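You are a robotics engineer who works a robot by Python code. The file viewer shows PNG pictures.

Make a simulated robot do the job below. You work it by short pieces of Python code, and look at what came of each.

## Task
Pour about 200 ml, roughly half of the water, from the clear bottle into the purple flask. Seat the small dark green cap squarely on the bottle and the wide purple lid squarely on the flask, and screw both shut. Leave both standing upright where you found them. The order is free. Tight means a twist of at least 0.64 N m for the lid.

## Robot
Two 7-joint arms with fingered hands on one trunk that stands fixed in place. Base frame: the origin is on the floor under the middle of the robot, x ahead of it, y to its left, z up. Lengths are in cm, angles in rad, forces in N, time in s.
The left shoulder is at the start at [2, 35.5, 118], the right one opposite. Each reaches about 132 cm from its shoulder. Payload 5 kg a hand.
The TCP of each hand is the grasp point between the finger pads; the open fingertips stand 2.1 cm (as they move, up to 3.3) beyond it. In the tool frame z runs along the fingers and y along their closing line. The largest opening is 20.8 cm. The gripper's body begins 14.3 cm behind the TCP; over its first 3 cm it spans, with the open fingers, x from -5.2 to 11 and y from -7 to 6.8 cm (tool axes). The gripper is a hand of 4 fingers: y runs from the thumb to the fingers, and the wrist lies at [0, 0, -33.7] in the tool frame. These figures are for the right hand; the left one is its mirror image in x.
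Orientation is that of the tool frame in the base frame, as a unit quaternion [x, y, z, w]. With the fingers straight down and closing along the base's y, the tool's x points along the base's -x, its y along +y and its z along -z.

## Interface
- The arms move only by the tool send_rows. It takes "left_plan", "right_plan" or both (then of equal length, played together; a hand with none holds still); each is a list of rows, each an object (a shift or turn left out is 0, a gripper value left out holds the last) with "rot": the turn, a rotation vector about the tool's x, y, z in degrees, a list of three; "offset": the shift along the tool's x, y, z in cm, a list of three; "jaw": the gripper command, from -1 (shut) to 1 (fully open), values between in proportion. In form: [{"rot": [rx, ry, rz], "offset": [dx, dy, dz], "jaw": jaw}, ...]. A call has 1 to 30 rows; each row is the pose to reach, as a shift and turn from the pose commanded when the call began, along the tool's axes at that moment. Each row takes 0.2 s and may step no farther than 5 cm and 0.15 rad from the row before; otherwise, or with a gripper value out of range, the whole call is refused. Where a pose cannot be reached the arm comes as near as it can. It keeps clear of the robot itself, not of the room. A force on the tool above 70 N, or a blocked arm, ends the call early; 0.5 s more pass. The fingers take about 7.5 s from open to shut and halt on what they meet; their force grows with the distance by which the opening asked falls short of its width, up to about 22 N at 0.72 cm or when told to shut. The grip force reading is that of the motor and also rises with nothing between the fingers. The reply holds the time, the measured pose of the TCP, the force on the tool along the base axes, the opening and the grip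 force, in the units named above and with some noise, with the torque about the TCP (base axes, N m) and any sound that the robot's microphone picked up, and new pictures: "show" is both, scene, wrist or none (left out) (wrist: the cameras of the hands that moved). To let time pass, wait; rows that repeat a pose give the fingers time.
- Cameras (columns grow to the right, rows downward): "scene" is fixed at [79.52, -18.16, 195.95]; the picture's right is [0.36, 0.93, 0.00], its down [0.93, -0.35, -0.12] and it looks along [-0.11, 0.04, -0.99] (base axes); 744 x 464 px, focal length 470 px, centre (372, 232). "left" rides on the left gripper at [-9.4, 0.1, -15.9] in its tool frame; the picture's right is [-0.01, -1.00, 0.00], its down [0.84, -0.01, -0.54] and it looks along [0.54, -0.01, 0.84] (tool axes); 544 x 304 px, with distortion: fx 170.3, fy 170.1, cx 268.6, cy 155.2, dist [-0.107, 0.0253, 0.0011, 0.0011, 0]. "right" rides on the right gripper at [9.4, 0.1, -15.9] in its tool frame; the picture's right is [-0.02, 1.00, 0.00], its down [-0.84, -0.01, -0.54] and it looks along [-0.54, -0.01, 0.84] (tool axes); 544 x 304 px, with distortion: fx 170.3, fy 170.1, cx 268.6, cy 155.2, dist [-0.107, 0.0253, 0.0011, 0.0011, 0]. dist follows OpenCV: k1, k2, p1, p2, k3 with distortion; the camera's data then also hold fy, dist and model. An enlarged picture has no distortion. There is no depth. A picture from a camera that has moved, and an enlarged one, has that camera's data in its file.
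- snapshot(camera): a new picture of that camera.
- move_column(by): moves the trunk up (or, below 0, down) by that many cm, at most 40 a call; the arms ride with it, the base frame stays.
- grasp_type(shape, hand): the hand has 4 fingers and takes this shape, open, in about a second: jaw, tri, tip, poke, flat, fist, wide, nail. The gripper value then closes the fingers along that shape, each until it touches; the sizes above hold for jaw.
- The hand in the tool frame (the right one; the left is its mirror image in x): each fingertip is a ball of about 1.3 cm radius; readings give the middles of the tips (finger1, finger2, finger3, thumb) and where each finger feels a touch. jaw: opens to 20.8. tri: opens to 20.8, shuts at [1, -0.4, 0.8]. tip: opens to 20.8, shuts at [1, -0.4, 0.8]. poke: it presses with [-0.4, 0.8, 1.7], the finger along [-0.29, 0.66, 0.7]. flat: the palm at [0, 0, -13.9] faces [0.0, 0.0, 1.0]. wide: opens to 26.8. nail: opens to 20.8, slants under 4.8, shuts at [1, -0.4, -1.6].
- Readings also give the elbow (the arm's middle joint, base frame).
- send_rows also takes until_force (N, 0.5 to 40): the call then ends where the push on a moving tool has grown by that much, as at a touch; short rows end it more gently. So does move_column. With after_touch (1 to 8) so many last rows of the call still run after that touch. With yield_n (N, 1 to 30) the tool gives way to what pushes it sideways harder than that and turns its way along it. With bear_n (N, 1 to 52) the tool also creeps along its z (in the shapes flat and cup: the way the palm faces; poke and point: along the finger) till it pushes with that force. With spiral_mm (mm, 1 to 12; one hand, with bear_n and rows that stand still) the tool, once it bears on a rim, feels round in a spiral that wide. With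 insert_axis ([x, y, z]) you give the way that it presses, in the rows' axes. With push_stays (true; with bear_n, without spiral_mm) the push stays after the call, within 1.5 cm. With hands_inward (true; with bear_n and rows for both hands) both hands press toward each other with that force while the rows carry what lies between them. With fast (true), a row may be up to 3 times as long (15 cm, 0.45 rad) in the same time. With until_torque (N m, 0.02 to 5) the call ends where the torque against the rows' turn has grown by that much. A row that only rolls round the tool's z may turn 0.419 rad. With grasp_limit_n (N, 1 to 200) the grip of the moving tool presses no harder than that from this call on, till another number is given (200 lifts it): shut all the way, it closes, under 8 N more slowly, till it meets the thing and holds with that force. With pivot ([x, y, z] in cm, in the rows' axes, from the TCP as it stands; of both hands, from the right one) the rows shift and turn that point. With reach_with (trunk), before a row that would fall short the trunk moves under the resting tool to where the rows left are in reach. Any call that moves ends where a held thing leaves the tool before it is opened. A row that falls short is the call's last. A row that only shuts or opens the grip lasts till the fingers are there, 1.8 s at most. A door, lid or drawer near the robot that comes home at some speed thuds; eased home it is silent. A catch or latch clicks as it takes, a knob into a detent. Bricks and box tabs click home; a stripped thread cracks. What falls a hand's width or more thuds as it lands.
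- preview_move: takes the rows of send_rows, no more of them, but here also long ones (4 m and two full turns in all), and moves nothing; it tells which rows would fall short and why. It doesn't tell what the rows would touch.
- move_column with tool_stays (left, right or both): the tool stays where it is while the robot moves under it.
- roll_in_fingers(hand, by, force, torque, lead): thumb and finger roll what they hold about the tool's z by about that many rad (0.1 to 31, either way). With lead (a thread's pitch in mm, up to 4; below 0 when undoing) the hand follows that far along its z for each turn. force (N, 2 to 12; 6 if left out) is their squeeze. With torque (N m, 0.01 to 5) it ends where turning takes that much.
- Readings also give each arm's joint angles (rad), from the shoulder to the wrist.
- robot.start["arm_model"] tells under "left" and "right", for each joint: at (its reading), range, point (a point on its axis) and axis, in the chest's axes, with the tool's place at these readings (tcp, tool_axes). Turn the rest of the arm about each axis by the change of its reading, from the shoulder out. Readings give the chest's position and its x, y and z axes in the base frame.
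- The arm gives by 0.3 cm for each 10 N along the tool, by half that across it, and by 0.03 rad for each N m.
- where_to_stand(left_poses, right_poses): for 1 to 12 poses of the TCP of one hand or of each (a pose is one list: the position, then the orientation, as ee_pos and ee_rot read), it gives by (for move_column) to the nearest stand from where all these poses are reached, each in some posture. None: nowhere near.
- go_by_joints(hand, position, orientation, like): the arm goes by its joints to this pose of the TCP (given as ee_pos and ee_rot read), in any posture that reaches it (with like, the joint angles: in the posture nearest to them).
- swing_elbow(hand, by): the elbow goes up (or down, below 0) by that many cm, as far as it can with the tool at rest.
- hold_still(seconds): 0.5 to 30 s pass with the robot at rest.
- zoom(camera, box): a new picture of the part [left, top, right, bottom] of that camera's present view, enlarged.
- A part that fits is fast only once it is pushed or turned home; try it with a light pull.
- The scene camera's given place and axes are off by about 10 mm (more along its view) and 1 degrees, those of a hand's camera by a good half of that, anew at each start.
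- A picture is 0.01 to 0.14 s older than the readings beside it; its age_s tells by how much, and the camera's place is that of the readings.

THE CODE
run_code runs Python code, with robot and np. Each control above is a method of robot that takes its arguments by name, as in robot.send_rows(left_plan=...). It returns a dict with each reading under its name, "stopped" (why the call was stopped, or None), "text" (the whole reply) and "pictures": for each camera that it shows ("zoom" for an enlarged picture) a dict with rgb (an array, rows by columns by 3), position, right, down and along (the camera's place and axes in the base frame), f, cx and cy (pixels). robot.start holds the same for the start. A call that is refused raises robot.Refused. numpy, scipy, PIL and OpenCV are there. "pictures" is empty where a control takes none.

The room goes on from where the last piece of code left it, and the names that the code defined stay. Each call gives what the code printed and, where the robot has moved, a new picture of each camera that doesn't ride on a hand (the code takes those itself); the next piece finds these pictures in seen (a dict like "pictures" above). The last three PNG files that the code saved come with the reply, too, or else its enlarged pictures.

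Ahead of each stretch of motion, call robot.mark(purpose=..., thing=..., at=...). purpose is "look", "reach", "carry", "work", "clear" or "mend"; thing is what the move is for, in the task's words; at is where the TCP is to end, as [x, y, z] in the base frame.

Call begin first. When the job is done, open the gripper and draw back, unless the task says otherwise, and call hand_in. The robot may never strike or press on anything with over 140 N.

Request:
begin()

```text
The code runs in /workdir/runs/start0.
time: 0.0
left_ee_pos: [54.91, 15.88, 130.1]
left_ee_rot: [0.091, 0.996, 0.0, 0.0]
left_wrist_force: [-0.7, 0.8, -0.4]
left_torque: [0.01, -0.01, 0.0]
left_opening: 20.79
left_gripper_force: 0.1
left_shape: jaw
left_fingertips: [[-2.91, 11.62, 0.76], [2.96, 11.73, 0.76], [2.86, -11.66, 0.8], [-2.9, -11.66, 0.85]]
left_joint angles: [2.611, 0.433, -2.023, 1.628, -0.663, 1.628, -0.754]
left_elbow: [27.55, 53.59, 158.36]
right_ee_pos: [48.75, -29.95, 122.21]
right_ee_rot: [0.091, 0.996, 0.0, 0.0]
right_wrist_force: [0.0, 0.8, 0.6]
right_torque: [-0.03, 0.0, 0.0]
right_opening: 20.79
right_gripper_force: 0.0
right_shape: jaw
right_fingertips: [[2.95, 11.65, 0.85], [-2.84, 11.54, 0.88], [-2.81, -11.58, 0.89], [2.91, -11.7, 0.84]]
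right_joint angles: [2.253, 0.838, -1.569, 1.974, -0.937, 1.84, 2.978]
right_elbow: [30.49, -70.97, 141.01]
trunk travel left (down, up): [-55.8, 6.3]
chest position: [-0.05, 0.02, 117.97]
chest axes: [[1.0, 0.0, -0.0013], [0.0, 1.0, 0.0], [0.0013, 0.0, 1.0]]
at 0 s; pictures: scene
```

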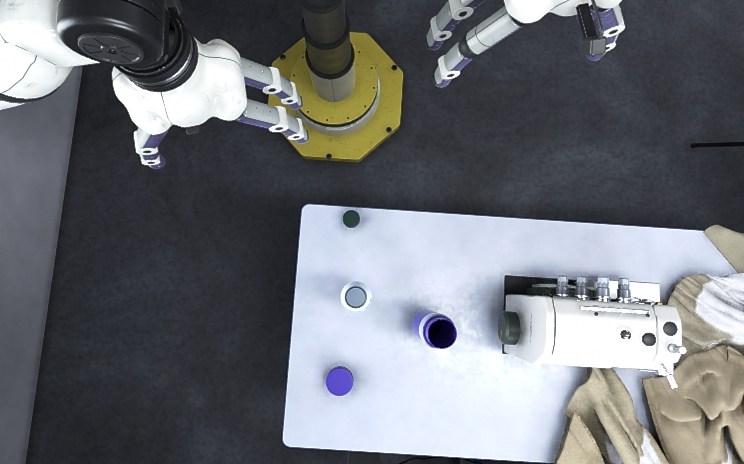

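```python
from PIL import Image
print(robot.start.keys())
print(robot.start['arm_model'])
def save(p,name):
    Image.fromarray(p['rgb']).save(name)
s=robot.start['pictures']['scene']
print({k:v for k,v in s.items() if k!='rgb'})
z=robot.zoom(camera='scene',box=[280,190,520,420]); save(z['pictures']['zoom'],'z.png')
l=robot.snapshot(camera='left'); save(l['pictures']['left'],'l.png')
r=robot.snapshot(camera='right'); save(r['pictures']['right'],'r.png')
for p in (z['pictures']['zoom'],l['pictures']['left'],r['pictures']['right']):
    print({k:v for k,v in p.items() if k!='rgb'}, p['rgb'].shape)
```

```text
dict_keys(['stopped', 'text', 'time', 'left_ee_pos', 'left_ee_rot', 'left_wrist_force', 'left_torque', 'left_opening', 'left_gripper_force', 'left_shape', 'left_fingertips', 'left_joint angles', 'left_elbow', 'right_ee_pos', 'right_ee_rot', 'right_wrist_force', 'right_torque', 'right_opening', 'right_gripper_force', 'right_shape', 'right_fingertips', 'right_joint angles', 'right_elbow', 'trunk travel left (down, up)', 'chest position', 'chest axes', 'pictures', 'arm_model'])
{'left': {'at': [2.61049, 0.43232, -2.02353, 1.62822, -0.66323, 1.62752, -0.75485], 'range': [[-1.15192, 2.96706], [-0.40143, 2.56563], [-2.56563, 2.56563], [0.03491, 2.51327], [-2.86234, 2.86234], [-2.00713, 2.00713], [-3.00197, 3.00197]], 'point': [[2.0, 26.86, 0.0], [2.0, 35.53, 0.0], [9.03, 41.94, 11.97], [27.55, 53.85, 40.28], [37.52, 42.6, 44.08], [54.81, 15.75, 45.94], [54.83, 15.75, 40.44]], 'axis': [[0.0, -1.0, 0.0], [-0.8622, 0.0, 0.5065], [-0.4599, -0.419, -0.7829], [0.6825, 0.3972, -0.6135], [-0.5407, 0.8392, -0.0582], [0.8406, 0.5417, 0.0014], [-0.002, 0.0005, 1.0]], 'slides': [False, False, False, False, False, False, False], 'tcp': [54.88, 15.74, 12.23], 'tool_axes': [[-0.9834, 0.1813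, -0.002], [0.1813, 0.9834, -0.0001], [0.002, -0.0005, -1.0]]}, 'right': {'at': [2.25252, 0.83846, -1.56905, 1.97309, -0.93654, 1.84028, 2.97718], 'range': [[-1.15192, 2.96706], [-0.40143, 2.56563], [-2.56563, 2.56563], [0.03491, 2.51327], [-2.86234, 2.86234], [-2.00713, 2.00713], [-3.00197, 3.00197]], 'point': [[2.0, -26.86, 0.0], [2.0, -35.53, 0.0], [9.94, -46.9, 6.44], [30.6, -70.94, 23.21], [38.14, -58.87, 29.36], [48.6, -29.87, 37.92], [48.61, -29.87, 32.42]], 'axis': [[0.0, -1.0, 0.0], [0.6301, 0.0, -0.7765], [0.5192, -0.7436, 0.4213], [-0.631, -0.0011, 0.7757], [0.327, 0.9064, 0.2673], [-0.9406, 0.3396, -0.0008], [0.0011, 0.0009, -1.0]], 'slides': [False, False, False, False, False, False, False], 'tcp': [48.64, -29.84, 4.2], 'tool_axes': [[-0.9835, 0.1811, -0.0009], [0.1811, 0.9835, 0.001], [0.0011, 0.0009, -1.0]]}}
{'position': array([ 79.52, -18.16, 195.95]), 'right': array([0.3566, 0.9343, 0.    ]), 'down': array([ 0.9273, -0.3539, -0.1218]), 'along': array([-0.1138,  0.0434, -0.9926]), 'f': 470.3, 'cx': 372.0, 'cy': 232.0, 'age_s': 0.053}
{'position': array([ 79.52, -18.16, 195.95]), 'right': array([0.3566, 0.9343, 0.    ]), 'down': array([ 0.9273, -0.3539, -0.1218]), 'along': array([-0.1138,  0.0434, -0.9926]), 'f': 948.7, 'cx': 315.5, 'cy': 84.7, 'age_s': 0.053} (464, 744, 3)
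{'position': array([ 64.32,  14.19, 146.2 ]), 'right': array([-1.681e-01, -9.858e-01,  6.000e-04]), 'down': array([-0.8308,  0.1419,  0.5382]), 'along': array([-0.5306,  0.09  , -0.8429]), 'f': 170.3, 'cx': 268.6, 'cy': 155.2, 'fy': 170.1, 'dist': array([-0.107 ,  0.0253,  0.0011,  0.0011,  0.    ]), 'model': 'radial', 'age_s': 0.044} (304, 544, 3)
{'position': array([ 39.33, -27.96, 138.14]), 'right': array([1.947e-01, 9.808e-01, 6.000e-04]), 'down': array([ 0.8272, -0.1645,  0.5373]), 'along': array([ 0.527 , -0.1041, -0.8434]), 'f': 170.3, 'cx': 268.6, 'cy': 155.2, 'fy': 170.1, 'dist': array([-0.107 ,  0.0253,  0.0011,  0.0011,  0.    ]), 'model': 'radial', 'age_s': 0.034} (304, 544, 3)
at 0 s; pictures: z.png, l.png, r.png
```

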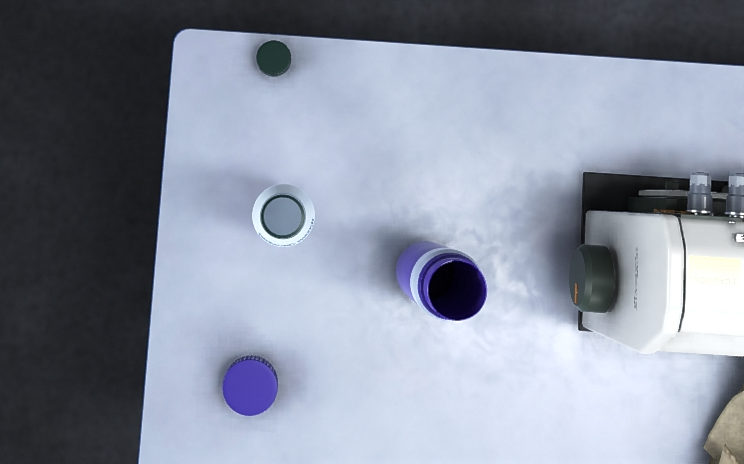

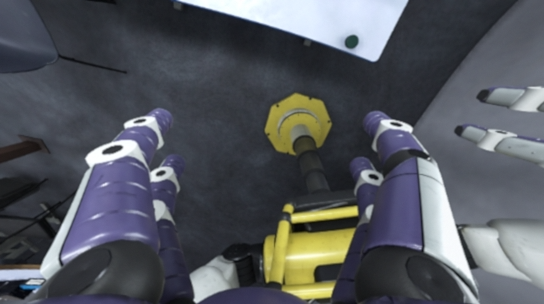

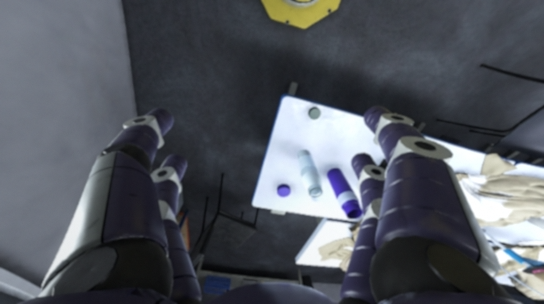

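```python
Z={}
def zoom(cam,box,name):
    z=robot.zoom(camera=cam,box=box)['pictures']['zoom']; save(z,name+'.png'); Z[name]=z
    print(name,{k:v for k,v in z.items() if k!='rgb'}, z['rgb'].shape)
    return z
zoom('right',[260,135,380,230],'r1')
zoom('right',[260,80,350,140],'r2')
zoom('left',[320,10,410,75],'l1')
```

```text
r1 {'position': array([ 39.33, -27.96, 138.14]), 'right': array([1.947e-01, 9.808e-01, 6.000e-04]), 'down': array([ 0.8272, -0.1645,  0.5373]), 'along': array([ 0.527 , -0.1041, -0.8434]), 'f': 519.1, 'cx': 104.9, 'cy': 64.8, 'age_s': 0.034} (307, 544, 3)
r2 {'position': array([ 39.33, -27.96, 138.14]), 'right': array([1.947e-01, 9.808e-01, 6.000e-04]), 'down': array([ 0.8272, -0.1645,  0.5373]), 'along': array([ 0.527 , -0.1041, -0.8434]), 'f': 821.8, 'cx': 87.8, 'cy': 380.5, 'age_s': 0.034} (307, 544, 3)
l1 {'position': array([ 64.32,  14.19, 146.2 ]), 'right': array([-1.681e-01, -9.858e-01,  6.000e-04]), 'down': array([-0.8308,  0.1419,  0.5382]), 'along': array([-0.5306,  0.09  , -0.8429]), 'f': 648.2, 'cx': -131.2, 'cy': 623.7, 'age_s': 0.044} (307, 544, 3)
at 0 s; pictures: r1.png, r2.png, l1.png
```

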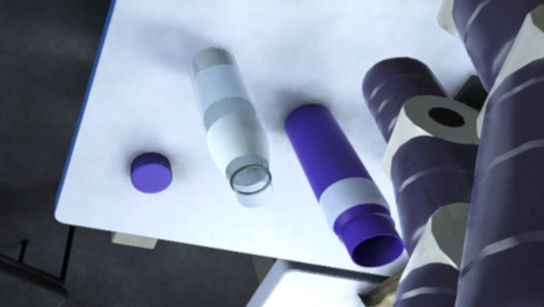

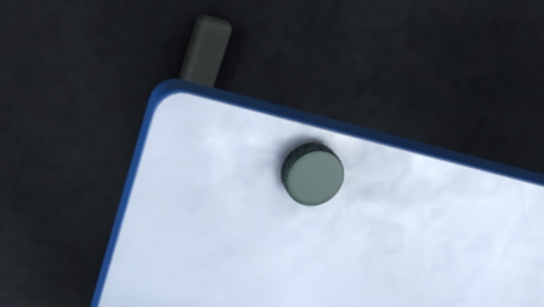

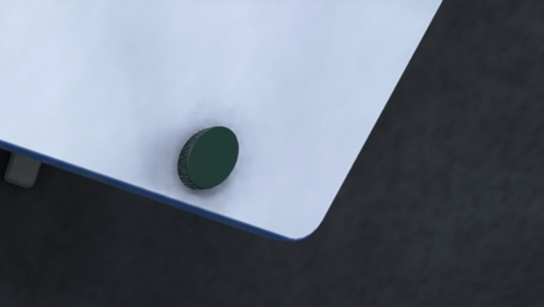

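```python
zoom('scene',[296,190,420,267],'s1')
zoom('scene',[335,275,465,356],'s2')
zoom('scene',[270,355,420,455],'s3')
```

```text
s1 {'position': array([ 79.52, -18.16, 195.95]), 'right': array([0.3566, 0.9343, 0.    ]), 'down': array([ 0.9273, -0.3539, -0.1218]), 'along': array([-0.1138,  0.0434, -0.9926]), 'f': 2821.6, 'cx': 456.0, 'cy': 253.0, 'age_s': 0.053} (464, 744, 3)
s2 {'position': array([ 79.52, -18.16, 195.95]), 'right': array([0.3566, 0.9343, 0.    ]), 'down': array([ 0.9273, -0.3539, -0.1218]), 'along': array([-0.1138,  0.0434, -0.9926]), 'f': 2691.4, 'cx': 211.8, 'cy': -245.9, 'age_s': 0.053} (464, 744, 3)
s3 {'position': array([ 79.52, -18.16, 195.95]), 'right': array([0.3566, 0.9343, 0.    ]), 'down': array([ 0.9273, -0.3539, -0.1218]), 'along': array([-0.1138,  0.0434, -0.9926]), 'f': 2182.0, 'cx': 497.3, 'cy': -570.7, 'age_s': 0.053} (464, 744, 3)
at 0 s; pictures: s1.png, s2.png, s3.png
```

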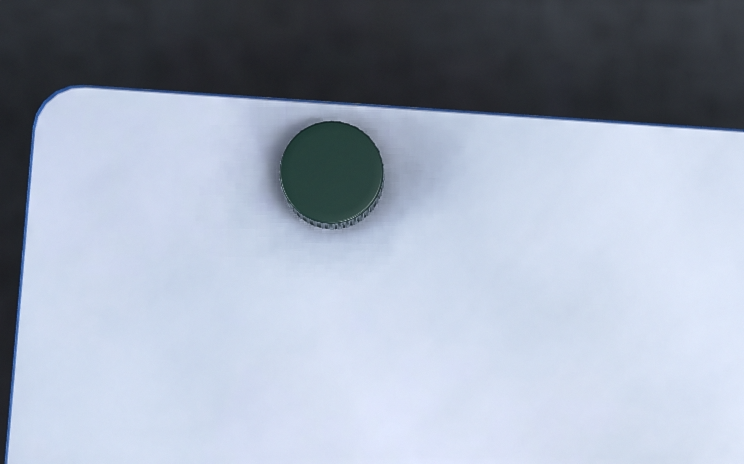

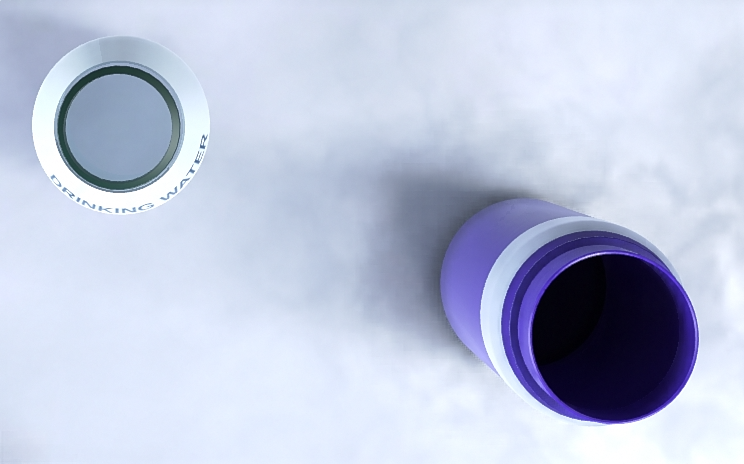

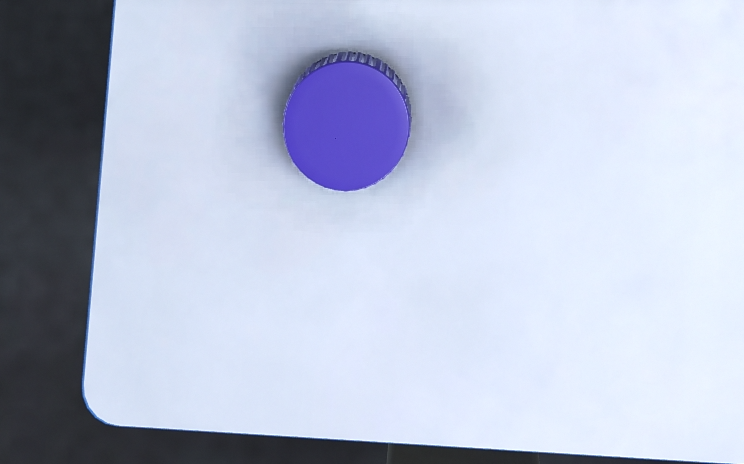

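```python
def ray(p,u,v):
    d=p['right']*(u-p['cx'])/p['f']+p['down']*(v-p['cy'])/p['f']+p['along']
    return np.array(p['position'],float),d/np.linalg.norm(d)
def tri(*obs):
    A=np.zeros((3,3));b=np.zeros(3);R=[]
    for p,u,v in obs:
        o,d=ray(p,u,v);M=np.eye(3)-np.outer(d,d);A+=M;b+=M@o;R.append((o,M))
    x=np.linalg.solve(A,b)
    return x.round(2),[round(float(np.linalg.norm(M@(x-o))),2) for o,M in R]
def onz(p,u,v,z):
    o,d=ray(p,u,v);return o+d*(z-o[2])/d[2]
def proj(p,X):
    d=np.array(X,float)-p['position']
    return np.stack([p['cx']+p['f']*(d@p['right'])/(d@p['along']),p['cy']+p['f']*(d@p['down'])/(d@p['along'])],-1)
print('cap',tri((Z['s1'],332,172),(Z['r2'],315,177),(Z['l1'],213,157)))
print('cap s-r',tri((Z['s1'],332,172),(Z['r2'],315,177)))
print('cap s-l',tri((Z['s1'],332,172),(Z['l1'],213,157)))
print('cap r-l',tri((Z['r2'],315,177),(Z['l1'],213,157)))
print('lid',tri((Z['s3'],346.5,126),(Z['r1'],152,178)))
print('bottle top',tri((Z['s2'],119,128),(Z['r1'],251,180)))
print('flask top',tri((Z['s2'],615,337),(Z['r1'],377,250)))
print('corner',tri((Z['s1'],48,98),(Z['r2'],162,96),(Z['l1'],308,237)))
print('corner2',tri((Z['s3'],92,415),(Z['r1'],57,220)))
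zoom('right',[268,145,358,200],'r3')
zoom('right',[300,165,390,222],'r4')
zoom('right',[255,175,315,210],'r5')
```

```text
cap (array([ 62.11, -15.76,  78.86]), [1.4, 0.41, 1.17])
cap s-r (array([ 61.3 , -16.31,  81.46]), [0.43, 0.43])
cap s-l (array([ 61.95, -16.3 ,  77.18]), [1.22, 1.22])
cap r-l (array([ 62.83, -15.31,  77.95]), [0.35, 0.35])
lid (array([ 97.13, -32.6 ,  80.37]), [0.59, 0.59])
bottle top (array([ 79.68, -21.3 , 100.08]), [0.48, 0.48])
flask top (array([ 92.59,  -7.96, 100.64]), [0.23, 0.23])
corner (array([ 54.51, -25.96,  76.83]), [1.43, 0.5, 1.05])
corner2 (array([106.53, -50.26,  77.58]), [0.65, 0.65])
r3 {'position': array([ 39.33, -27.96, 138.14]), 'right': array([1.947e-01, 9.808e-01, 6.000e-04]), 'down': array([ 0.8272, -0.1645,  0.5373]), 'along': array([ 0.527 , -0.1041, -0.8434]), 'f': 918.9, 'cx': 24.1, 'cy': 57.1, 'age_s': 0.034} (307, 544, 3)
r4 {'position': array([ 39.33, -27.96, 138.14]), 'right': array([1.947e-01, 9.808e-01, 6.000e-04]), 'down': array([ 0.8272, -0.1645,  0.5373]), 'along': array([ 0.527 , -0.1041, -0.8434]), 'f': 851.4, 'cx': -130.7, 'cy': -49.4, 'age_s': 0.034} (307, 544, 3)
r5 {'position': array([ 39.33, -27.96, 138.14]), 'right': array([1.947e-01, 9.808e-01, 6.000e-04]), 'down': array([ 0.8272, -0.1645,  0.5373]), 'along': array([ 0.527 , -0.1041, -0.8434]), 'f': 1456.1, 'cx': 129.3, 'cy': -170.3, 'age_s': 0.034} (307, 544, 3)
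at 0 s; pictures: r3.png, r4.png, r5.png
```

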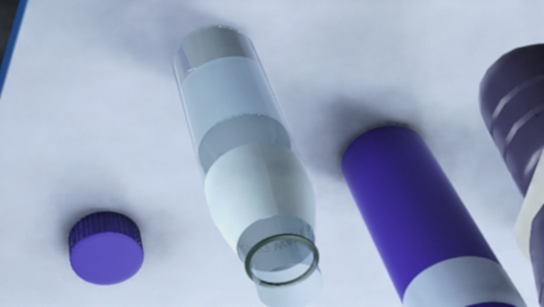

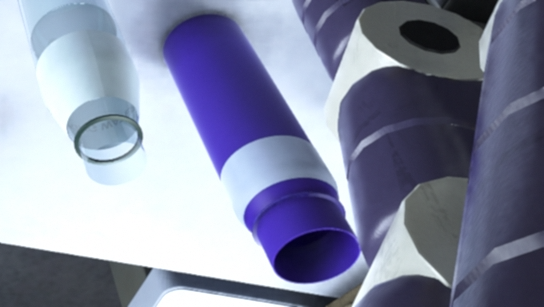

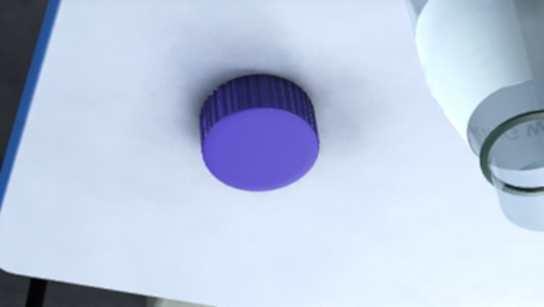

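```python
print(r['text']); print(r.keys())
zoom('scene',[230,25,450,170],'sb')
zoom('left',[245,88,355,160],'lb')
zoom('right',[250,0,350,50],'rb')
```

```text
taken
dict_keys(['stopped', 'text', 'taken', 'pictures'])
sb {'position': array([ 79.52, -18.16, 195.95]), 'right': array([0.3566, 0.9343, 0.    ]), 'down': array([ 0.9273, -0.3539, -0.1218]), 'along': array([-0.1138,  0.0434, -0.9926]), 'f': 1504.9, 'cx': 474.4, 'cy': 662.4, 'age_s': 0.053} (464, 744, 3)
lb {'position': array([ 64.32,  14.19, 146.2 ]), 'right': array([-1.681e-01, -9.858e-01,  6.000e-04]), 'down': array([-0.8308,  0.1419,  0.5382]), 'along': array([-0.5306,  0.09  , -0.8429]), 'f': 695.0, 'cx': 137.1, 'cy': 287.2, 'age_s': 0.044} (307, 544, 3)
rb {'position': array([ 39.33, -27.96, 138.14]), 'right': array([1.947e-01, 9.808e-01, 6.000e-04]), 'down': array([ 0.8272, -0.1645,  0.5373]), 'along': array([ 0.527 , -0.1041, -0.8434]), 'f': 838.7, 'cx': 101.1, 'cy': 849.5, 'age_s': 0.034} (307, 544, 3)
at 0 s; pictures: sb.png, lb.png, rb.png
```

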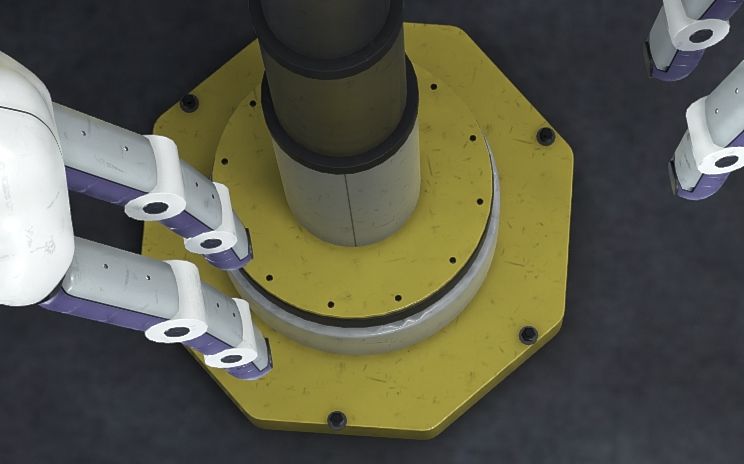

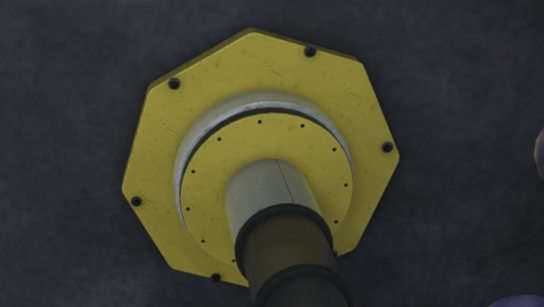

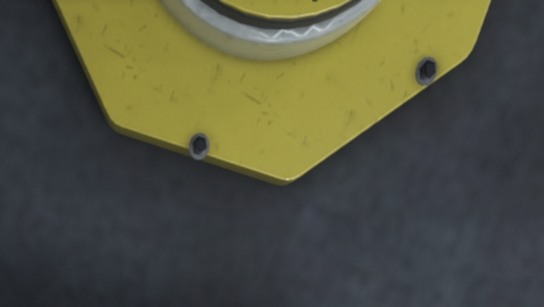

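```python
from scipy.spatial.transform import Rotation as Rot
import cv2
st=robot.start
def tips(st,h):
    return np.array(st[h+'_ee_pos'])+Rot.from_quat(st[h+'_ee_rot']).apply(np.array(st[h+'_fingertips']))
for name,box in (('sf1',[220,75,344,152]),('sf2',[100,105,224,182]),('sf3',[400,15,524,92])):
    z=zoom('scene',box,name); im=z['rgb'].copy()
    for h in('left','right'):
        for t in tips(st,h):
            u=proj(z,t); rr=1.3*z['f']/((t-z['position'])@z['along'])
            cv2.circle(im,(int(u[0]),int(u[1])),int(rr),(255,0,0),1)
            if 0<u[0]<744 and 0<u[1]<464: print(name,h,t.round(2),u.round(1),round(rr,1))
    Image.fromarray(im).save(name+'.png')
```

```text
sf1 {'position': array([ 79.52, -18.16, 195.95]), 'right': array([0.3566, 0.9343, 0.    ]), 'down': array([ 0.9273, -0.3539, -0.1218]), 'along': array([-0.1138,  0.0434, -0.9926]), 'f': 2821.6, 'cx': 912.0, 'cy': 943.0, 'age_s': 0.053} (464, 744, 3)
sf1 right [ 47.96 -17.96 121.36] [509.8 207. ] 47.2
sf1 right [ 53.63 -19.12 121.33] [540.9 408.6] 47.7
sf2 {'position': array([ 79.52, -18.16, 195.95]), 'right': array([0.3566, 0.9343, 0.    ]), 'down': array([ 0.9273, -0.3539, -0.1218]), 'along': array([-0.1138,  0.0434, -0.9926]), 'f': 2821.6, 'cx': 1632.0, 'cy': 763.0, 'age_s': 0.053} (464, 744, 3)
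sf2 right [ 49.41 -41.85 121.32] [419.4 377.7] 48.0
sf2 right [ 43.77 -40.93 121.37] [387.  177.1] 47.6
sf3 {'position': array([ 79.52, -18.16, 195.95]), 'right': array([0.3566, 0.9343, 0.    ]), 'down': array([ 0.9273, -0.3539, -0.1218]), 'along': array([-0.1138,  0.0434, -0.9926]), 'f': 2821.6, 'cx': -168.0, 'cy': 1303.0, 'age_s': 0.053} (464, 744, 3)
sf3 left [ 49.98   4.93 129.3 ] [273.8 205. ] 52.0
sf3 left [ 55.65   3.89 129.25] [320.  422.2] 52.5
at 0 s; pictures: sf1.png, sf2.png, sf3.png
```

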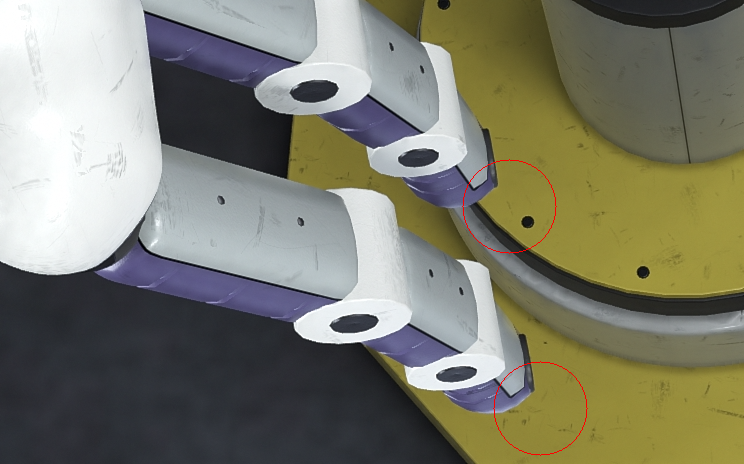

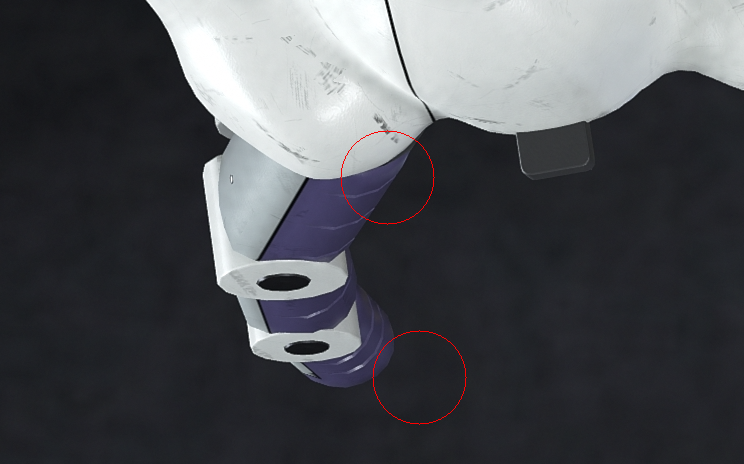

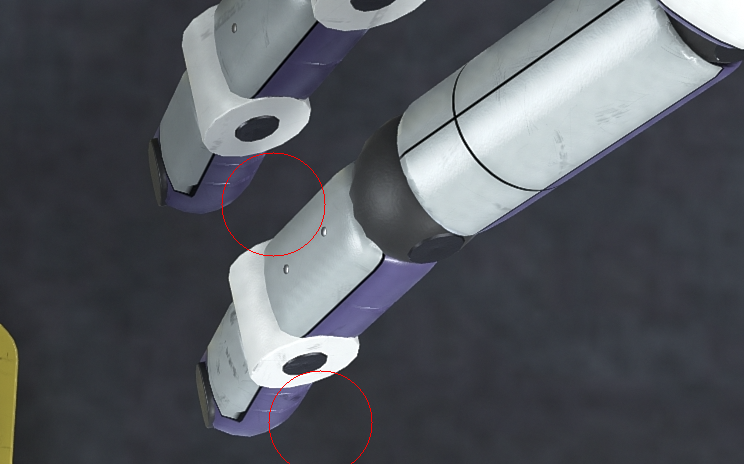

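```python
ims=[]
for h in('left','right'):
    row=[]
    for k,box in enumerate(([115,95,215,185],[330,95,430,185])):
        z=robot.zoom(camera=h,box=box)['pictures']['zoom'];Z[f'{h}f{k}']=z; im=z['rgb'].copy()
        nom=np.array([[2.9,11.66,.82],[-2.9,11.66,.82],[2.9,-11.66,.82],[-2.9,-11.66,.82]])
        for n in nom:
            t=np.array(st[h+'_ee_pos'])+Rot.from_quat(st[h+'_ee_rot']).apply(n)
            d=t-z['position'];D=np.linalg.norm(d);d/=D
            a=np.cross(d,[0,0,1]);a/=np.linalg.norm(a);b=np.cross(d,a)
            th=np.linspace(0,6.283,40)[:,None]
            u=proj(z,t+1.3*(a*np.cos(th)+b*np.sin(th)))
            for q in u: cv2.circle(im,(int(q[0]),int(q[1])),0,(255,0,0),1)
            u=proj(z,t)
            if 0<u[0]<544 and 0<u[1]<307: print(h,k,n,u.round(1),z['f'])
        row.append(im)
    ims.append(np.hstack(row))
Image.fromarray(np.vstack(ims)).save('f.png')
```

```text
left 0 [ 2.9  11.66  0.82] [320.7 238.8] 528.7
left 0 [-2.9  11.66  0.82] [270.5  98.9] 528.7
left 1 [  2.9  -11.66   0.82] [188.9 245. ] 528.2
left 1 [ -2.9  -11.66   0.82] [241.5 107.7] 528.2
right 0 [  2.9  -11.66   0.82] [268.5 112.1] 528.7
right 0 [ -2.9  -11.66   0.82] [322.7 249.7] 528.7
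right 1 [ 2.9  11.66  0.82] [243.5 103.2] 528.2
right 1 [-2.9  11.66  0.82] [194.  243.1] 528.2
at 0 s; pictures: f.png
```

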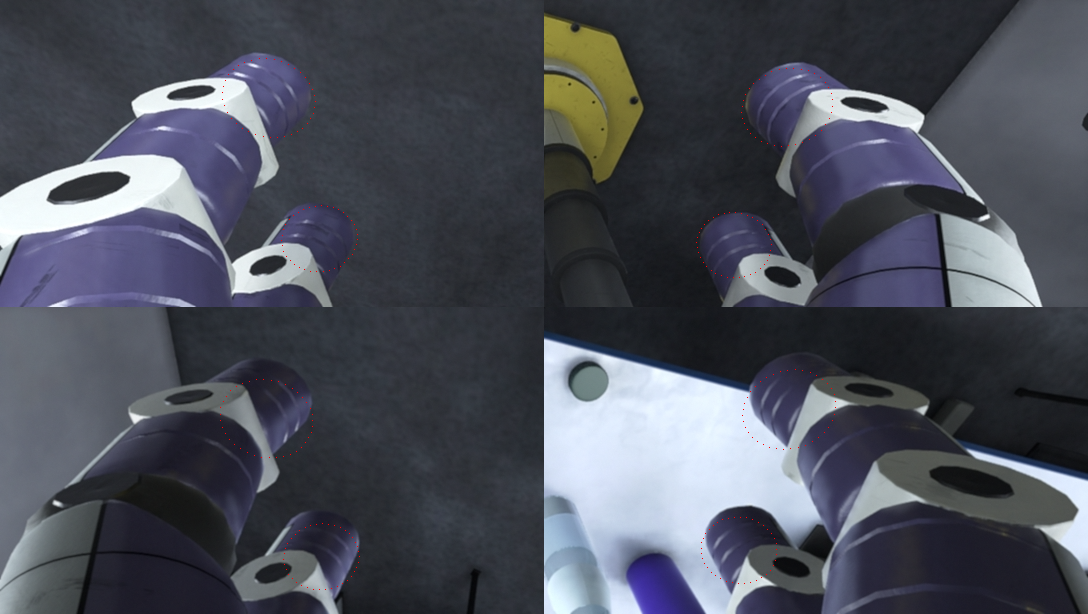

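```python
from scipy.optimize import least_squares
from scipy import ndimage as ndi
CAM={}
for k in Z:
    CAM[k]='scene' if k[0]=='s' else ('left' if k[0]=='l' else 'right')
def Rc(p):
    M=np.stack([p['right'],p['down'],p['along']],1); u,s_,vt=np.linalg.svd(M); return u@vt
def corr(p,c):
    R0=Rc(p);R=R0@Rot.from_rotvec(c[3:]).as_matrix()
    q=dict(p);q['position']=p['position']+R0@c[:3];q['right'],q['down'],q['along']=R.T
    return q
def pose(st,h): return np.array(st[h+'_ee_pos'],float),Rot.from_quat(st[h+'_ee_rot'])
def T(ps,v): return ps[0]+ps[1].apply(v)
PL0,PR0=pose(st,'left'),pose(st,'right')
class BA:
    def __init__(s): s.v={}; s.terms={}
    def add(s,k,v): s.v[k]=np.atleast_1d(np.array(v,float))
    def solve(s,show=True):
        keys=list(s.v);sz=np.cumsum([0]+[len(s.v[k]) for k in keys])
        un=lambda x:{k:x[sz[i]:sz[i+1]] for i,k in enumerate(keys)}
        f=lambda x:(lambda v:np.concatenate([np.ravel(t(v)) for t in s.terms.values()]))(un(x))
        r=least_squares(f,np.concatenate([s.v[k] for k in keys]),loss='soft_l1',f_scale=2,x_scale='jac',max_nfev=40)
        s.v=un(r.x.copy()); s.sd=un(np.sqrt(np.diag(np.linalg.pinv(r.jac.T@r.jac))))
        if show:
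            for k in keys: print(k,s.v[k].round(3),'+-',s.sd[k].round(3))
            print({k:round(float(np.sqrt(np.mean(np.ravel(t(s.v))**2))),1) for k,t in s.terms.items()})
B=BA()
for c in('scene','left','right'): B.add(c,np.zeros(6))
B.terms['ps']=lambda v:v['scene']/np.array([.8,.8,1.5,.015,.015,.015])
B.terms['pl']=lambda v:v['left']/np.array([.4,.4,.6,.008,.008,.008])
B.terms['pr']=lambda v:v['right']/np.array([.4,.4,.6,.008,.008,.008])
def C(name,v=None):
    v=v or B.v
    p=corr(Z[name],v[CAM[name]])
    return p
def obs(name,tag,fn,uv,sig):
    B.terms[name+':'+tag]=lambda v:(proj(C(name,v),fn(v))-np.array(uv))/sig
B.add('bolt',[28,5]);B.add('bc',[0,0]);B.terms['pbc']=lambda v:v['bc']/0.1
bolt=lambda a:(lambda v:np.array([v['bc'][0]+v['bolt'][0]*np.cos(np.radians(a)),v['bc'][1]+v['bolt'][0]*np.sin(np.radians(a)),v['bolt'][1]]))
for n,a,uv,sg in [('sb',30,(529,334),1.5),('sb',-30,(337,419),1.5),('sb',90,(546,134),1.5),('sb',-90,(188,101),1.5),('lb',30,(174,84),1.5),('lb',-30,(310,52),1.5),('lb',90,(137,202),1.5),('lb',-90,(387,147),1.5),('lb',150,(216,278),1.5),('rb',30,(428,69),2),('rb',-30,(199,144),2)]:
    obs(n,f'b{a}',bolt(a),uv,sg)
B.add('j',[2.9,1.3,11,-2.5])
J=lambda ps,sx,sw,sy:(lambda v:T(ps,[sx*v['j'][0]+sw*v['j'][1],sy*v['j'][2],v['j'][3]]))
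for n,ps,a,uv,sg in [('leftf0',PL0,(-1,-1,1),(191,92),3),('leftf1',PL0,(-1,-1,-1),(320,104),3),('leftf0',PL0,(1,-1,1),(268,265),3),('leftf1',PL0,(1,-1,-1),(239,277),3),
  ('rightf0',PR0,(1,1,-1),(189,91),3),('rightf1',PR0,(1,1,1),(325,83),3),('rightf0',PR0,(-1,1,-1),(272,266),3),('rightf1',PR0,(-1,1,1),(247,260),3),
  ('sf1',PR0,(1,-1,1),(418,158),4),('sf1',PR0,(-1,-1,1),(456,374),4),('sf2',PR0,(-1,-1,-1),(306,347),4),('sf3',PL0,(1,-1,-1),(257,129),4),('sf3',PL0,(-1,-1,-1),(305,364),4)]:
    obs(n,f'j{a}',J(ps,*a),uv,sg)
TP=lambda ps,sx,sy:(lambda v:T(ps,[sx*2.9,sy*11.66,.82]))
for n,ps,a,uv,sg in [('leftf0',PL0,(-1,1),(269,96),4),('leftf1',PL0,(-1,-1),(243,105),4),('leftf0',PL0,(1,1),(320,237),4),('leftf1',PL0,(1,-1),(190,243),4),
  ('sf1',PR0,(1,1),(448,162),6),('sf1',PR0,(-1,1),(484,366),6),('sf2',PR0,(-1,-1),(347,340),6),('sf3',PL0,(1,-1),(204,161),6),('sf3',PL0,(-1,-1),(250,384),6)]:
    obs(n,f't{a}',TP(ps,*a),uv,sg)
P=lambda k:(lambda v:v[k][:3])
for k,x0,ol in [('cap',[62,-15,78],[('s1',(332,172),1.5),('r2',(315,177),2),('l1',(213,157),2)]),
  ('lid',[97,-32,80],[('s3',(346.5,126),1.5),('r5',(260,149),3)]),
  ('ring',[80,-21,100],[('s2',(119,128),1.5),('r4',(109,139),2)]),
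  ('ftop',[92,-8,100],[('s2',(615,337),1.5),('r4',(317,255.5),2)])]:
    B.add(k,x0)
    for n,uv,sg in ol: obs(n,k,P(k),uv,sg)
B.solve()
```

```text
scene [ 1.273  0.005 -0.147 -0.015  0.006  0.   ] +- [0.145 0.344 0.208 0.005 0.002 0.002]
left [ 0.307  0.202  0.052  0.005 -0.013  0.003] +- [0.077 0.103 0.105 0.004 0.003 0.003]
right [ 0.042  0.592  0.049  0.001 -0.004 -0.007] +- [0.089 0.098 0.128 0.004 0.003 0.002]
bolt [27.02   5.655] +- [0.248 1.475]
bc [0.024 0.034] +- [0.101 0.1  ]
j [ 2.951  1.331 11.273 -2.75 ] +- [0.031 0.075 0.046 0.119]
cap [ 63.161 -15.453  77.179] +- [0.202 0.104 0.385]
lid [ 99.984 -32.425  78.022] +- [0.297 0.19  0.49 ]
ring [ 81.832 -20.666  98.383] +- [0.158 0.104 0.282]
ftop [94.957 -6.852 99.231] +- [0.202 0.119 0.316]
{'ps': 0.8, 'pl': 0.8, 'pr': 0.7, 'pbc': 0.3, 'sb:b30': 0.9, 'sb:b-30': 7.0, 'sb:b90': 7.3, 'sb:b-90': 83.1, 'lb:b30': 3.2, 'lb:b-30': 4.1, 'lb:b90': 2.3, 'lb:b-90': 5.0, 'lb:b150': 3.3, 'rb:b30': 2.2, 'rb:b-30': 4.1, 'leftf0:j(-1, -1, 1)': 0.9, 'leftf1:j(-1, -1, -1)': 0.6, 'leftf0:j(1, -1, 1)': 0.9, 'leftf1:j(1, -1, -1)': 0.7, 'rightf0:j(1, 1, -1)': 0.2, 'rightf1:j(1, 1, 1)': 0.3, 'rightf0:j(-1, 1, -1)': 0.4, 'rightf1:j(-1, 1, 1)': 0.5, 'sf1:j(1, -1, 1)': 0.3, 'sf1:j(-1, -1, 1)': 0.4, 'sf2:j(-1, -1, -1)': 0.8, 'sf3:j(1, -1, -1)': 0.4, 'sf3:j(-1, -1, -1)': 0.0, 'leftf0:t(-1, 1)': 0.3, 'leftf1:t(-1, -1)': 0.5, 'leftf0:t(1, 1)': 0.2, 'leftf1:t(1, -1)': 0.2, 'sf1:t(1, 1)': 0.2, 'sf1:t(-1, 1)': 0.3, 'sf2:t(-1, -1)': 0.4, 'sf3:t(1, -1)': 0.6, 'sf3:t(-1, -1)': 0.9, 's1:cap': 0.4, 'r2:cap': 0.6, 'l1:cap': 0.7, 's3:lid': 0.2, 'r5:lid': 0.4, 's2:ring': 0.0, 'r4:ring': 0.0, 's2:ftop': 0.3, 'r4:ftop': 0.8}
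at 0 s; pictures: none, as the robot has not moved
```

```python
del B.terms['sb:b-90']
B.add('bolt',[27,5,0])
bolt=lambda a:(lambda v:np.array([v['bc'][0]+v['bolt'][0]*np.cos(np.radians(a)+v['bolt'][2]),v['bc'][1]+v['bolt'][0]*np.sin(np.radians(a)+v['bolt'][2]),v['bolt'][1]]))
BO=[('sb',30,(529,334),1.5),('sb',-30,(337,419),1.5),('sb',90,(546,134),1.5),('sb',-150,(188,101),1.5),('lb',30,(174,84),1.5),('lb',-30,(310,52),1.5),('lb',90,(137,202),1.5),('lb',-90,(387,147),1.5),('lb',150,(216,278),1.5),('rb',30,(428,69),2),('rb',-30,(199,144),2)]
for n,a,uv,sg in BO: obs(n,f'b{a}',bolt(a),uv,sg)
B.terms['pbc']=lambda v:v['bc']/np.array([3,0.1])
B.solve()
for n,a,uv,sg in BO: print(n,a,onz(C(n),*uv,B.v['bolt'][1]).round(2))
```

```text
scene [ 0.351  0.53  -0.276 -0.009  0.018  0.002] +- [0.154 0.315 0.199 0.004 0.002 0.002]
left [ 0.347  0.186  0.067  0.003 -0.014 -0.004] +- [0.07  0.1   0.104 0.004 0.002 0.002]
right [-0.199  0.595  0.062  0.001  0.006 -0.003] +- [0.102 0.094 0.126 0.004 0.004 0.003]
bolt [27.789  3.451  0.067] +- [0.319 1.984 0.003]
bc [-0.434 -0.025] +- [0.863 0.099]
j [ 2.958  1.326 11.262 -2.748] +- [0.03  0.073 0.044 0.118]
cap [ 63.19  -14.921  77.515] +- [0.209 0.105 0.404]
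lid [ 99.818 -31.918  78.397] +- [0.263 0.184 0.504]
ring [ 81.825 -20.43   98.595] +- [0.15  0.102 0.315]
ftop [94.967 -6.684 99.593] +- [0.181 0.117 0.381]
{'ps': 0.6, 'pl': 0.9, 'pr': 0.7, 'pbc': 0.2, 'sb:b30': 0.3, 'sb:b-30': 0.1, 'sb:b90': 0.1, 'lb:b30': 0.1, 'lb:b-30': 0.3, 'lb:b90': 0.5, 'lb:b-90': 0.3, 'lb:b150': 0.2, 'rb:b30': 0.3, 'rb:b-30': 0.3, 'leftf0:j(-1, -1, 1)': 0.1, 'leftf1:j(-1, -1, -1)': 0.2, 'leftf0:j(1, -1, 1)': 0.3, 'leftf1:j(1, -1, -1)': 0.2, 'rightf0:j(1, 1, -1)': 0.2, 'rightf1:j(1, 1, 1)': 0.1, 'rightf0:j(-1, 1, -1)': 0.3, 'rightf1:j(-1, 1, 1)': 0.1, 'sf1:j(1, -1, 1)': 0.2, 'sf1:j(-1, -1, 1)': 0.2, 'sf2:j(-1, -1, -1)': 0.4, 'sf3:j(1, -1, -1)': 0.3, 'sf3:j(-1, -1, -1)': 0.2, 'leftf0:t(-1, 1)': 0.4, 'leftf1:t(-1, -1)': 0.1, 'leftf0:t(1, 1)': 0.5, 'leftf1:t(1, -1)': 0.2, 'sf1:t(1, 1)': 0.3, 'sf1:t(-1, 1)': 0.3, 'sf2:t(-1, -1)': 0.5, 'sf3:t(1, -1)': 0.3, 'sf3:t(-1, -1)': 0.8, 's1:cap': 0.1, 'r2:cap': 0.0, 'l1:cap': 0.2, 's3:lid': 0.1, 'r5:lid': 0.3, 's2:ring': 0.1, 'r4:ring': 0.2, 's2:ftop': 0.0, 'r4:ftop': 0.1, 'sb:b-150': 0.3}
sb 30 [22.72 15.47  3.45]
sb -30 [ 24.49 -12.27   3.45]
sb 90 [-2.3  27.71  3.45]
sb -150 [-23.57 -15.58   3.45]
lb 30 [22.62 15.41  3.45]
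lb -30 [ 24.37 -12.25   3.45]
lb 90 [-2.32 27.47  3.45]
lb -90 [  1.57 -27.67   3.45]
lb 150 [-25.27  12.17   3.45]
rb 30 [22.72 15.52  3.45]
rb -30 [ 24.45 -12.35   3.45]
at 0 s; pictures: none, as the robot has not moved
```

```python
def circ(c,r,n=90,R=None):
    th=np.linspace(0,2*np.pi,n,endpoint=False)
    q=np.stack([r*np.cos(th),r*np.sin(th),0*th],1)
    if R is not None:q=R.apply(q)
    return np.array(c)+q
def overlay(name,curves,sc=2,col=(255,0,0),cam=None):
    p=cam or C(name);im=cv2.resize(p['rgb'],None,fx=sc,fy=sc,interpolation=cv2.INTER_CUBIC)
    for cu in curves:
        for q in np.atleast_2d(proj(p,cu)):
            if abs(q).max()<5000: cv2.circle(im,(int(q[0]*sc),int(q[1]*sc)),0,col,1)
    return im
def size(name,px,X): p=C(name);return px*((X-p['position'])@p['along'])/p['f']
print('cap d',size('s1',104,B.v['cap']),'lid d',size('s3',128,B.v['lid']),'ring d',size('s2',123,B.v['ring']),'ftop d',size('s2',168,B.v['ftop']))
print('bottle d',size('s2',178,np.array([81.8,-20.4,92])),'flask body',size('s2',204,np.array([95,-6.7,95])))
bx,by=B.v['ring'][:2];fx,fy=B.v['ftop'][:2]
tz=75.7
cur=[circ([bx,by,z_],r_) for z_,r_ in [(tz,3.4),(88,3.4),(92,3.4),(97,2.1),(98.6,2.2),(100.7,1.9)]]+[circ([fx,fy,z_],r_) for z_,r_ in [(tz,3.7),(95,3.75),(97,3.3),(99.6,2.95)]]+[circ(B.v['lid'],3.35),circ(B.v['lid']-[0,0,2.6],3.35),circ(B.v['cap'],2.2),circ(B.v['cap']-[0,0,1.8],2.2)]
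Image.fromarray(overlay('r3',cur)).save('a.png');Image.fromarray(overlay('r4',cur)).save('b.png')
Image.fromarray(np.hstack([overlay('r5',cur)[100:450,350:700],overlay('r2',cur)[170:520,450:800],overlay('l1',cur)[150:500,250:600]])).save('c.png')
```

```text
cap d 4.413002741785099 lid d 6.702171264326854 ring d 4.415816673145611 ftop d 5.936728737810064
bottle d 6.823956844828673 flask body 7.554429277603445
at 0 s; pictures: a.png, b.png, c.png
```

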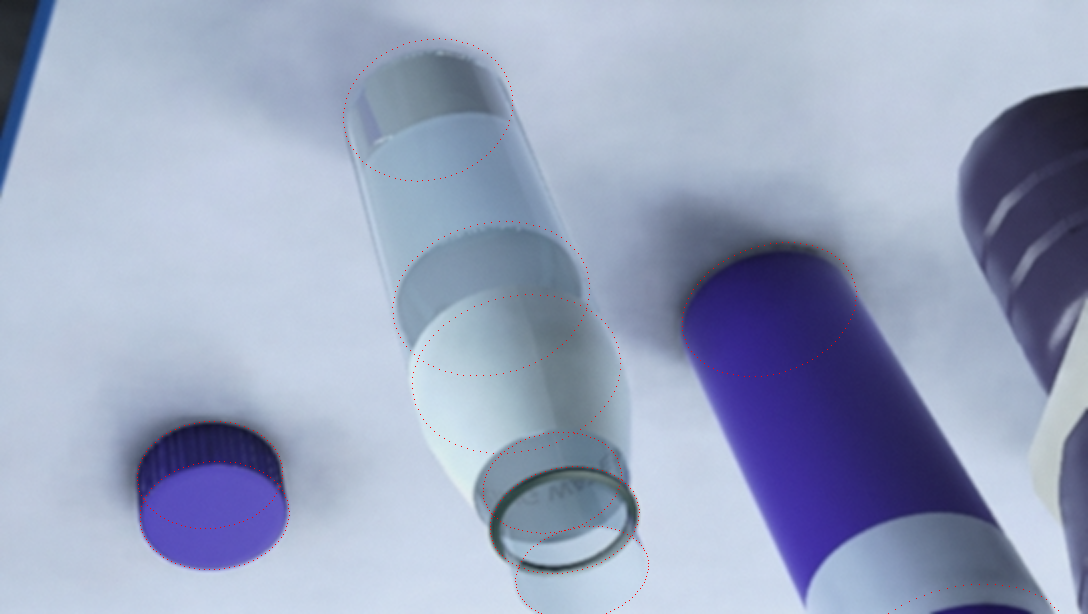

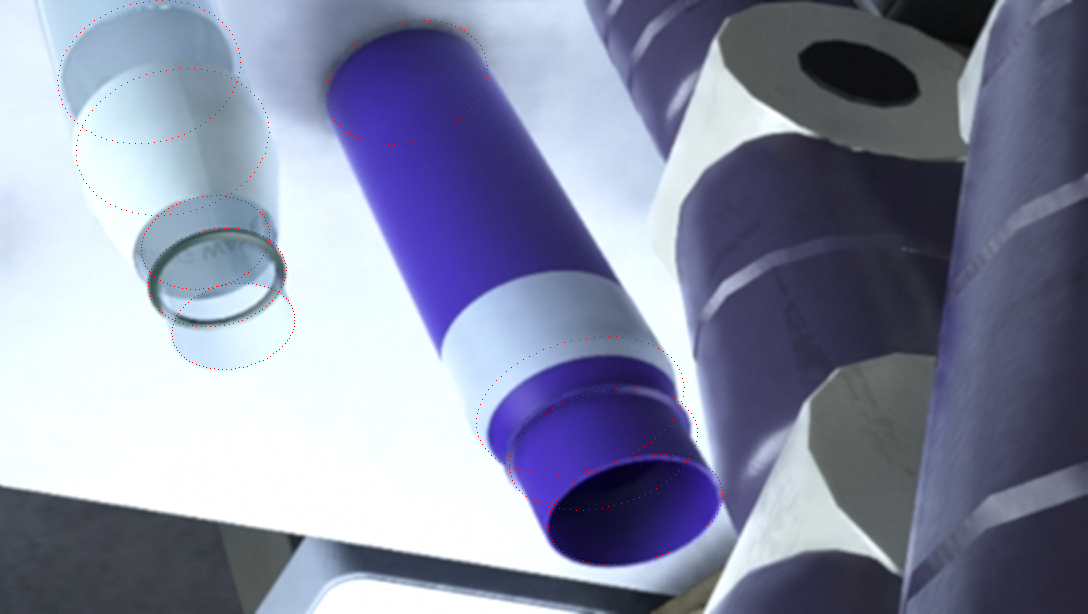

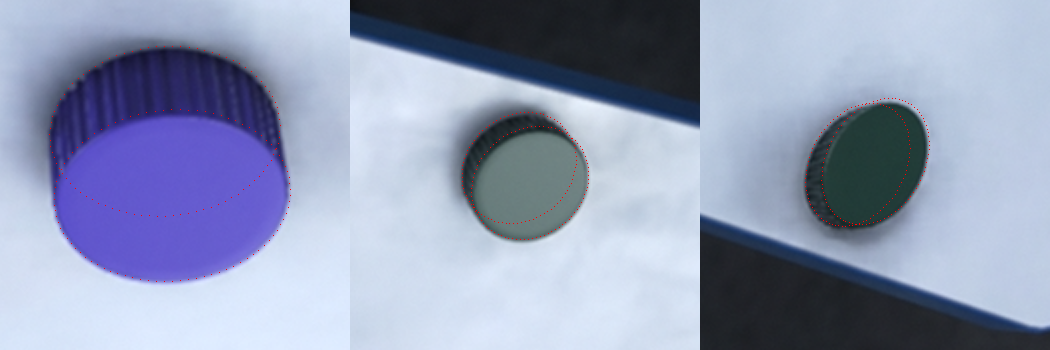

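```python
AM=robot.start['arm_model']
def fk(h,q,chest=np.array([0,0,118.])):
    m=AM[h];R=Rot.identity();t=np.zeros(3);pts=[]
    for i in range(7):
        p=np.array(m['point'][i]);a=np.array(m['axis'][i]);a=a/np.linalg.norm(a)
        pts.append(R.apply(p)+t+chest)
        Ri=Rot.from_rotvec(a*(q[i]-m['at'][i]))
        t=t+R.apply(p-Ri.apply(p));R=R*Ri
    return R.apply(m['tcp'])+t+chest,R*Rot.from_matrix(np.array(m['tool_axes']).T),np.array(pts)
for h in('left','right'):
    for q4 in(0.035,0.2,0.4,0.6,0.8):
        q=np.array(AM[h]['at']);q[3]=q4;pts=fk(h,q)[2];print(h,q4,np.linalg.norm(pts[5]-pts[1]).round(2))
def down(yaw):  # yaw (deg) = heading of tool x
    a=np.radians(yaw);x=np.array([np.cos(a),np.sin(a),0]);z=np.array([0,0,-1.]);return Rot.from_matrix(np.stack([x,np.cross(z,x),z],1))
def sideL(a):
    a=np.radians(a);z=np.array([np.cos(a),np.sin(a),0]);x=np.array([0,0,-1.]);return Rot.from_matrix(np.stack([x,np.cross(z,x),z],1))
pq=lambda p,R:[float(x) for x in p]+[float(x) for x in R.as_quat()]
for n,p in [('cap',[63.2,-14.9,78]),('bottle',[81.8,-20.4,102]),('lid',[99.8,-31.9,78]),('flask',[95,-6.7,101.5]),('flask hi',[95,-6.7,104]),('flask near',[88,-9,104])]:
    print(n,robot.where_to_stand(right_poses=[pq(p,down(0))])['text'])
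print(robot.where_to_stand(left_poses=[pq([81.8,-20.4,87],sideL(-30)),pq([95,-6.7,87],sideL(-25))])['text'])
def rel(p0,p1):
    return {'offset':[float(x) for x in p0[1].inv().apply(np.array(p1[0],float)-p0[0])],'rot':[float(x) for x in (p0[1].inv()*p1[1]).as_rotvec(degrees=True)]}
pv=robot.preview_move(left_plan=[rel(PL0,([62,10,100],sideL(-30)))],right_plan=[rel(PR0,([63.2,-14.9,82],down(-60)))]);print(pv)
# sewing machine
for uv,z_ in [((499,328),95),((499,328),100),((505,276),76),((505,354),76),((505,295),100),((562,277),90),((692,145),100),((692,145),0)]: print(uv,onz(corr(s,B.v['scene']),*uv,z_).round(1))
for uv in [(302,205),(705,231),(282,446),(555,462)]: print('table',onz(corr(s,B.v['scene']),*uv,tz).round(1))
zoom('left',[0,0,200,112],'lx');zoom('right',[380,50,544,150],'rx')
```

```text
left 0.035 98.12
left 0.2 98.26
left 0.4 97.53
left 0.6 95.83
left 0.8 93.17
right 0.035 98.12
right 0.2 98.26
right 0.4 97.53
right 0.6 95.83
right 0.8 93.17
cap by: 0.0
bottle by: 0.0
lid by: None
flask by: None
flask hi by: None
flask near by: 0.0
by: 0.0
{'stopped': None, 'text': 'left hand would fall short: row 1 (row 1: joint 4 at its end (1 is at the shoulder); short by 12.8 cm and 0.646 rad; the last pose is in reach with the trunk moved by 5.0 cm; with reach_with the robot looks for a place from which the rows are in reach)\nleft fingertips at the last pose, as now bent (base frame): [[68.6, 19.6, 103.0], [68.6, 19.6, 97.2], [56.9, -0.7, 97.2], [56.9, -0.7, 103.0]]\nright fingertips at the last pose, as now bent (base frame): [[54.5, -23.1, 81.0], [51.6, -18.0, 81.0], [71.7, -6.4, 81.1], [74.7, -11.4, 81.2]]', 'left hand would fall short': 'row 1 (row 1: joint 4 at its end (1 is at the shoulder); short by 12.8 cm and 0.646 rad; the last pose is in reach with the trunk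 moved by 5.0 cm; with reach_with the robot looks for a place from which the rows are in reach)', 'left fingertips at the last pose, as now bent (base frame)': [[68.6, 19.6, 103.0], [68.6, 19.6, 97.2], [56.9, -0.7, 97.2], [56.9, -0.7, 103.0]], 'right fingertips at the last pose, as now bent (base frame)': [[54.5, -23.1, 81.0], [51.6, -18.0, 81.0], [71.7, -6.4, 81.1], [74.7, -11.4, 81.2]], 'pictures': {}}
(499, 328) [98.9  5.6 95. ]
(499, 328) [ 98.    4.4 100. ]
(505, 276) [90.9 16.5 76. ]
(505, 354) [108.9   8.9  76. ]
(505, 295) [ 92.3   8.1 100. ]
(562, 277) [94.5 24.5 90. ]
(692, 145) [ 77.6  57.8 100. ]
(692, 145) [ 74.9 136.6   0. ]
table [ 55.1 -25.5  75.7]
table [99.1 70.1 75.7]
table [109.3 -50.6  75.7]
table [137.3  10.3  75.7]
lx {'position': array([ 64.32,  14.19, 146.2 ]), 'right': array([-1.681e-01, -9.858e-01,  6.000e-04]), 'down': array([-0.8308,  0.1419,  0.5382]), 'along': array([-0.5306,  0.09  , -0.8429]), 'f': 396.3, 'cx': 699.0, 'cy': 410.5, 'age_s': 0.044} (307, 544, 3)
rx {'position': array([ 39.33, -27.96, 138.14]), 'right': array([1.947e-01, 9.808e-01, 6.000e-04]), 'down': array([ 0.8272, -0.1645,  0.5373]), 'along': array([ 0.527 , -0.1041, -0.8434]), 'f': 461.0, 'cx': -291.9, 'cy': 322.1, 'age_s': 0.034} (307, 544, 3)
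at 0 s; pictures: scene, lx.png, rx.png
```

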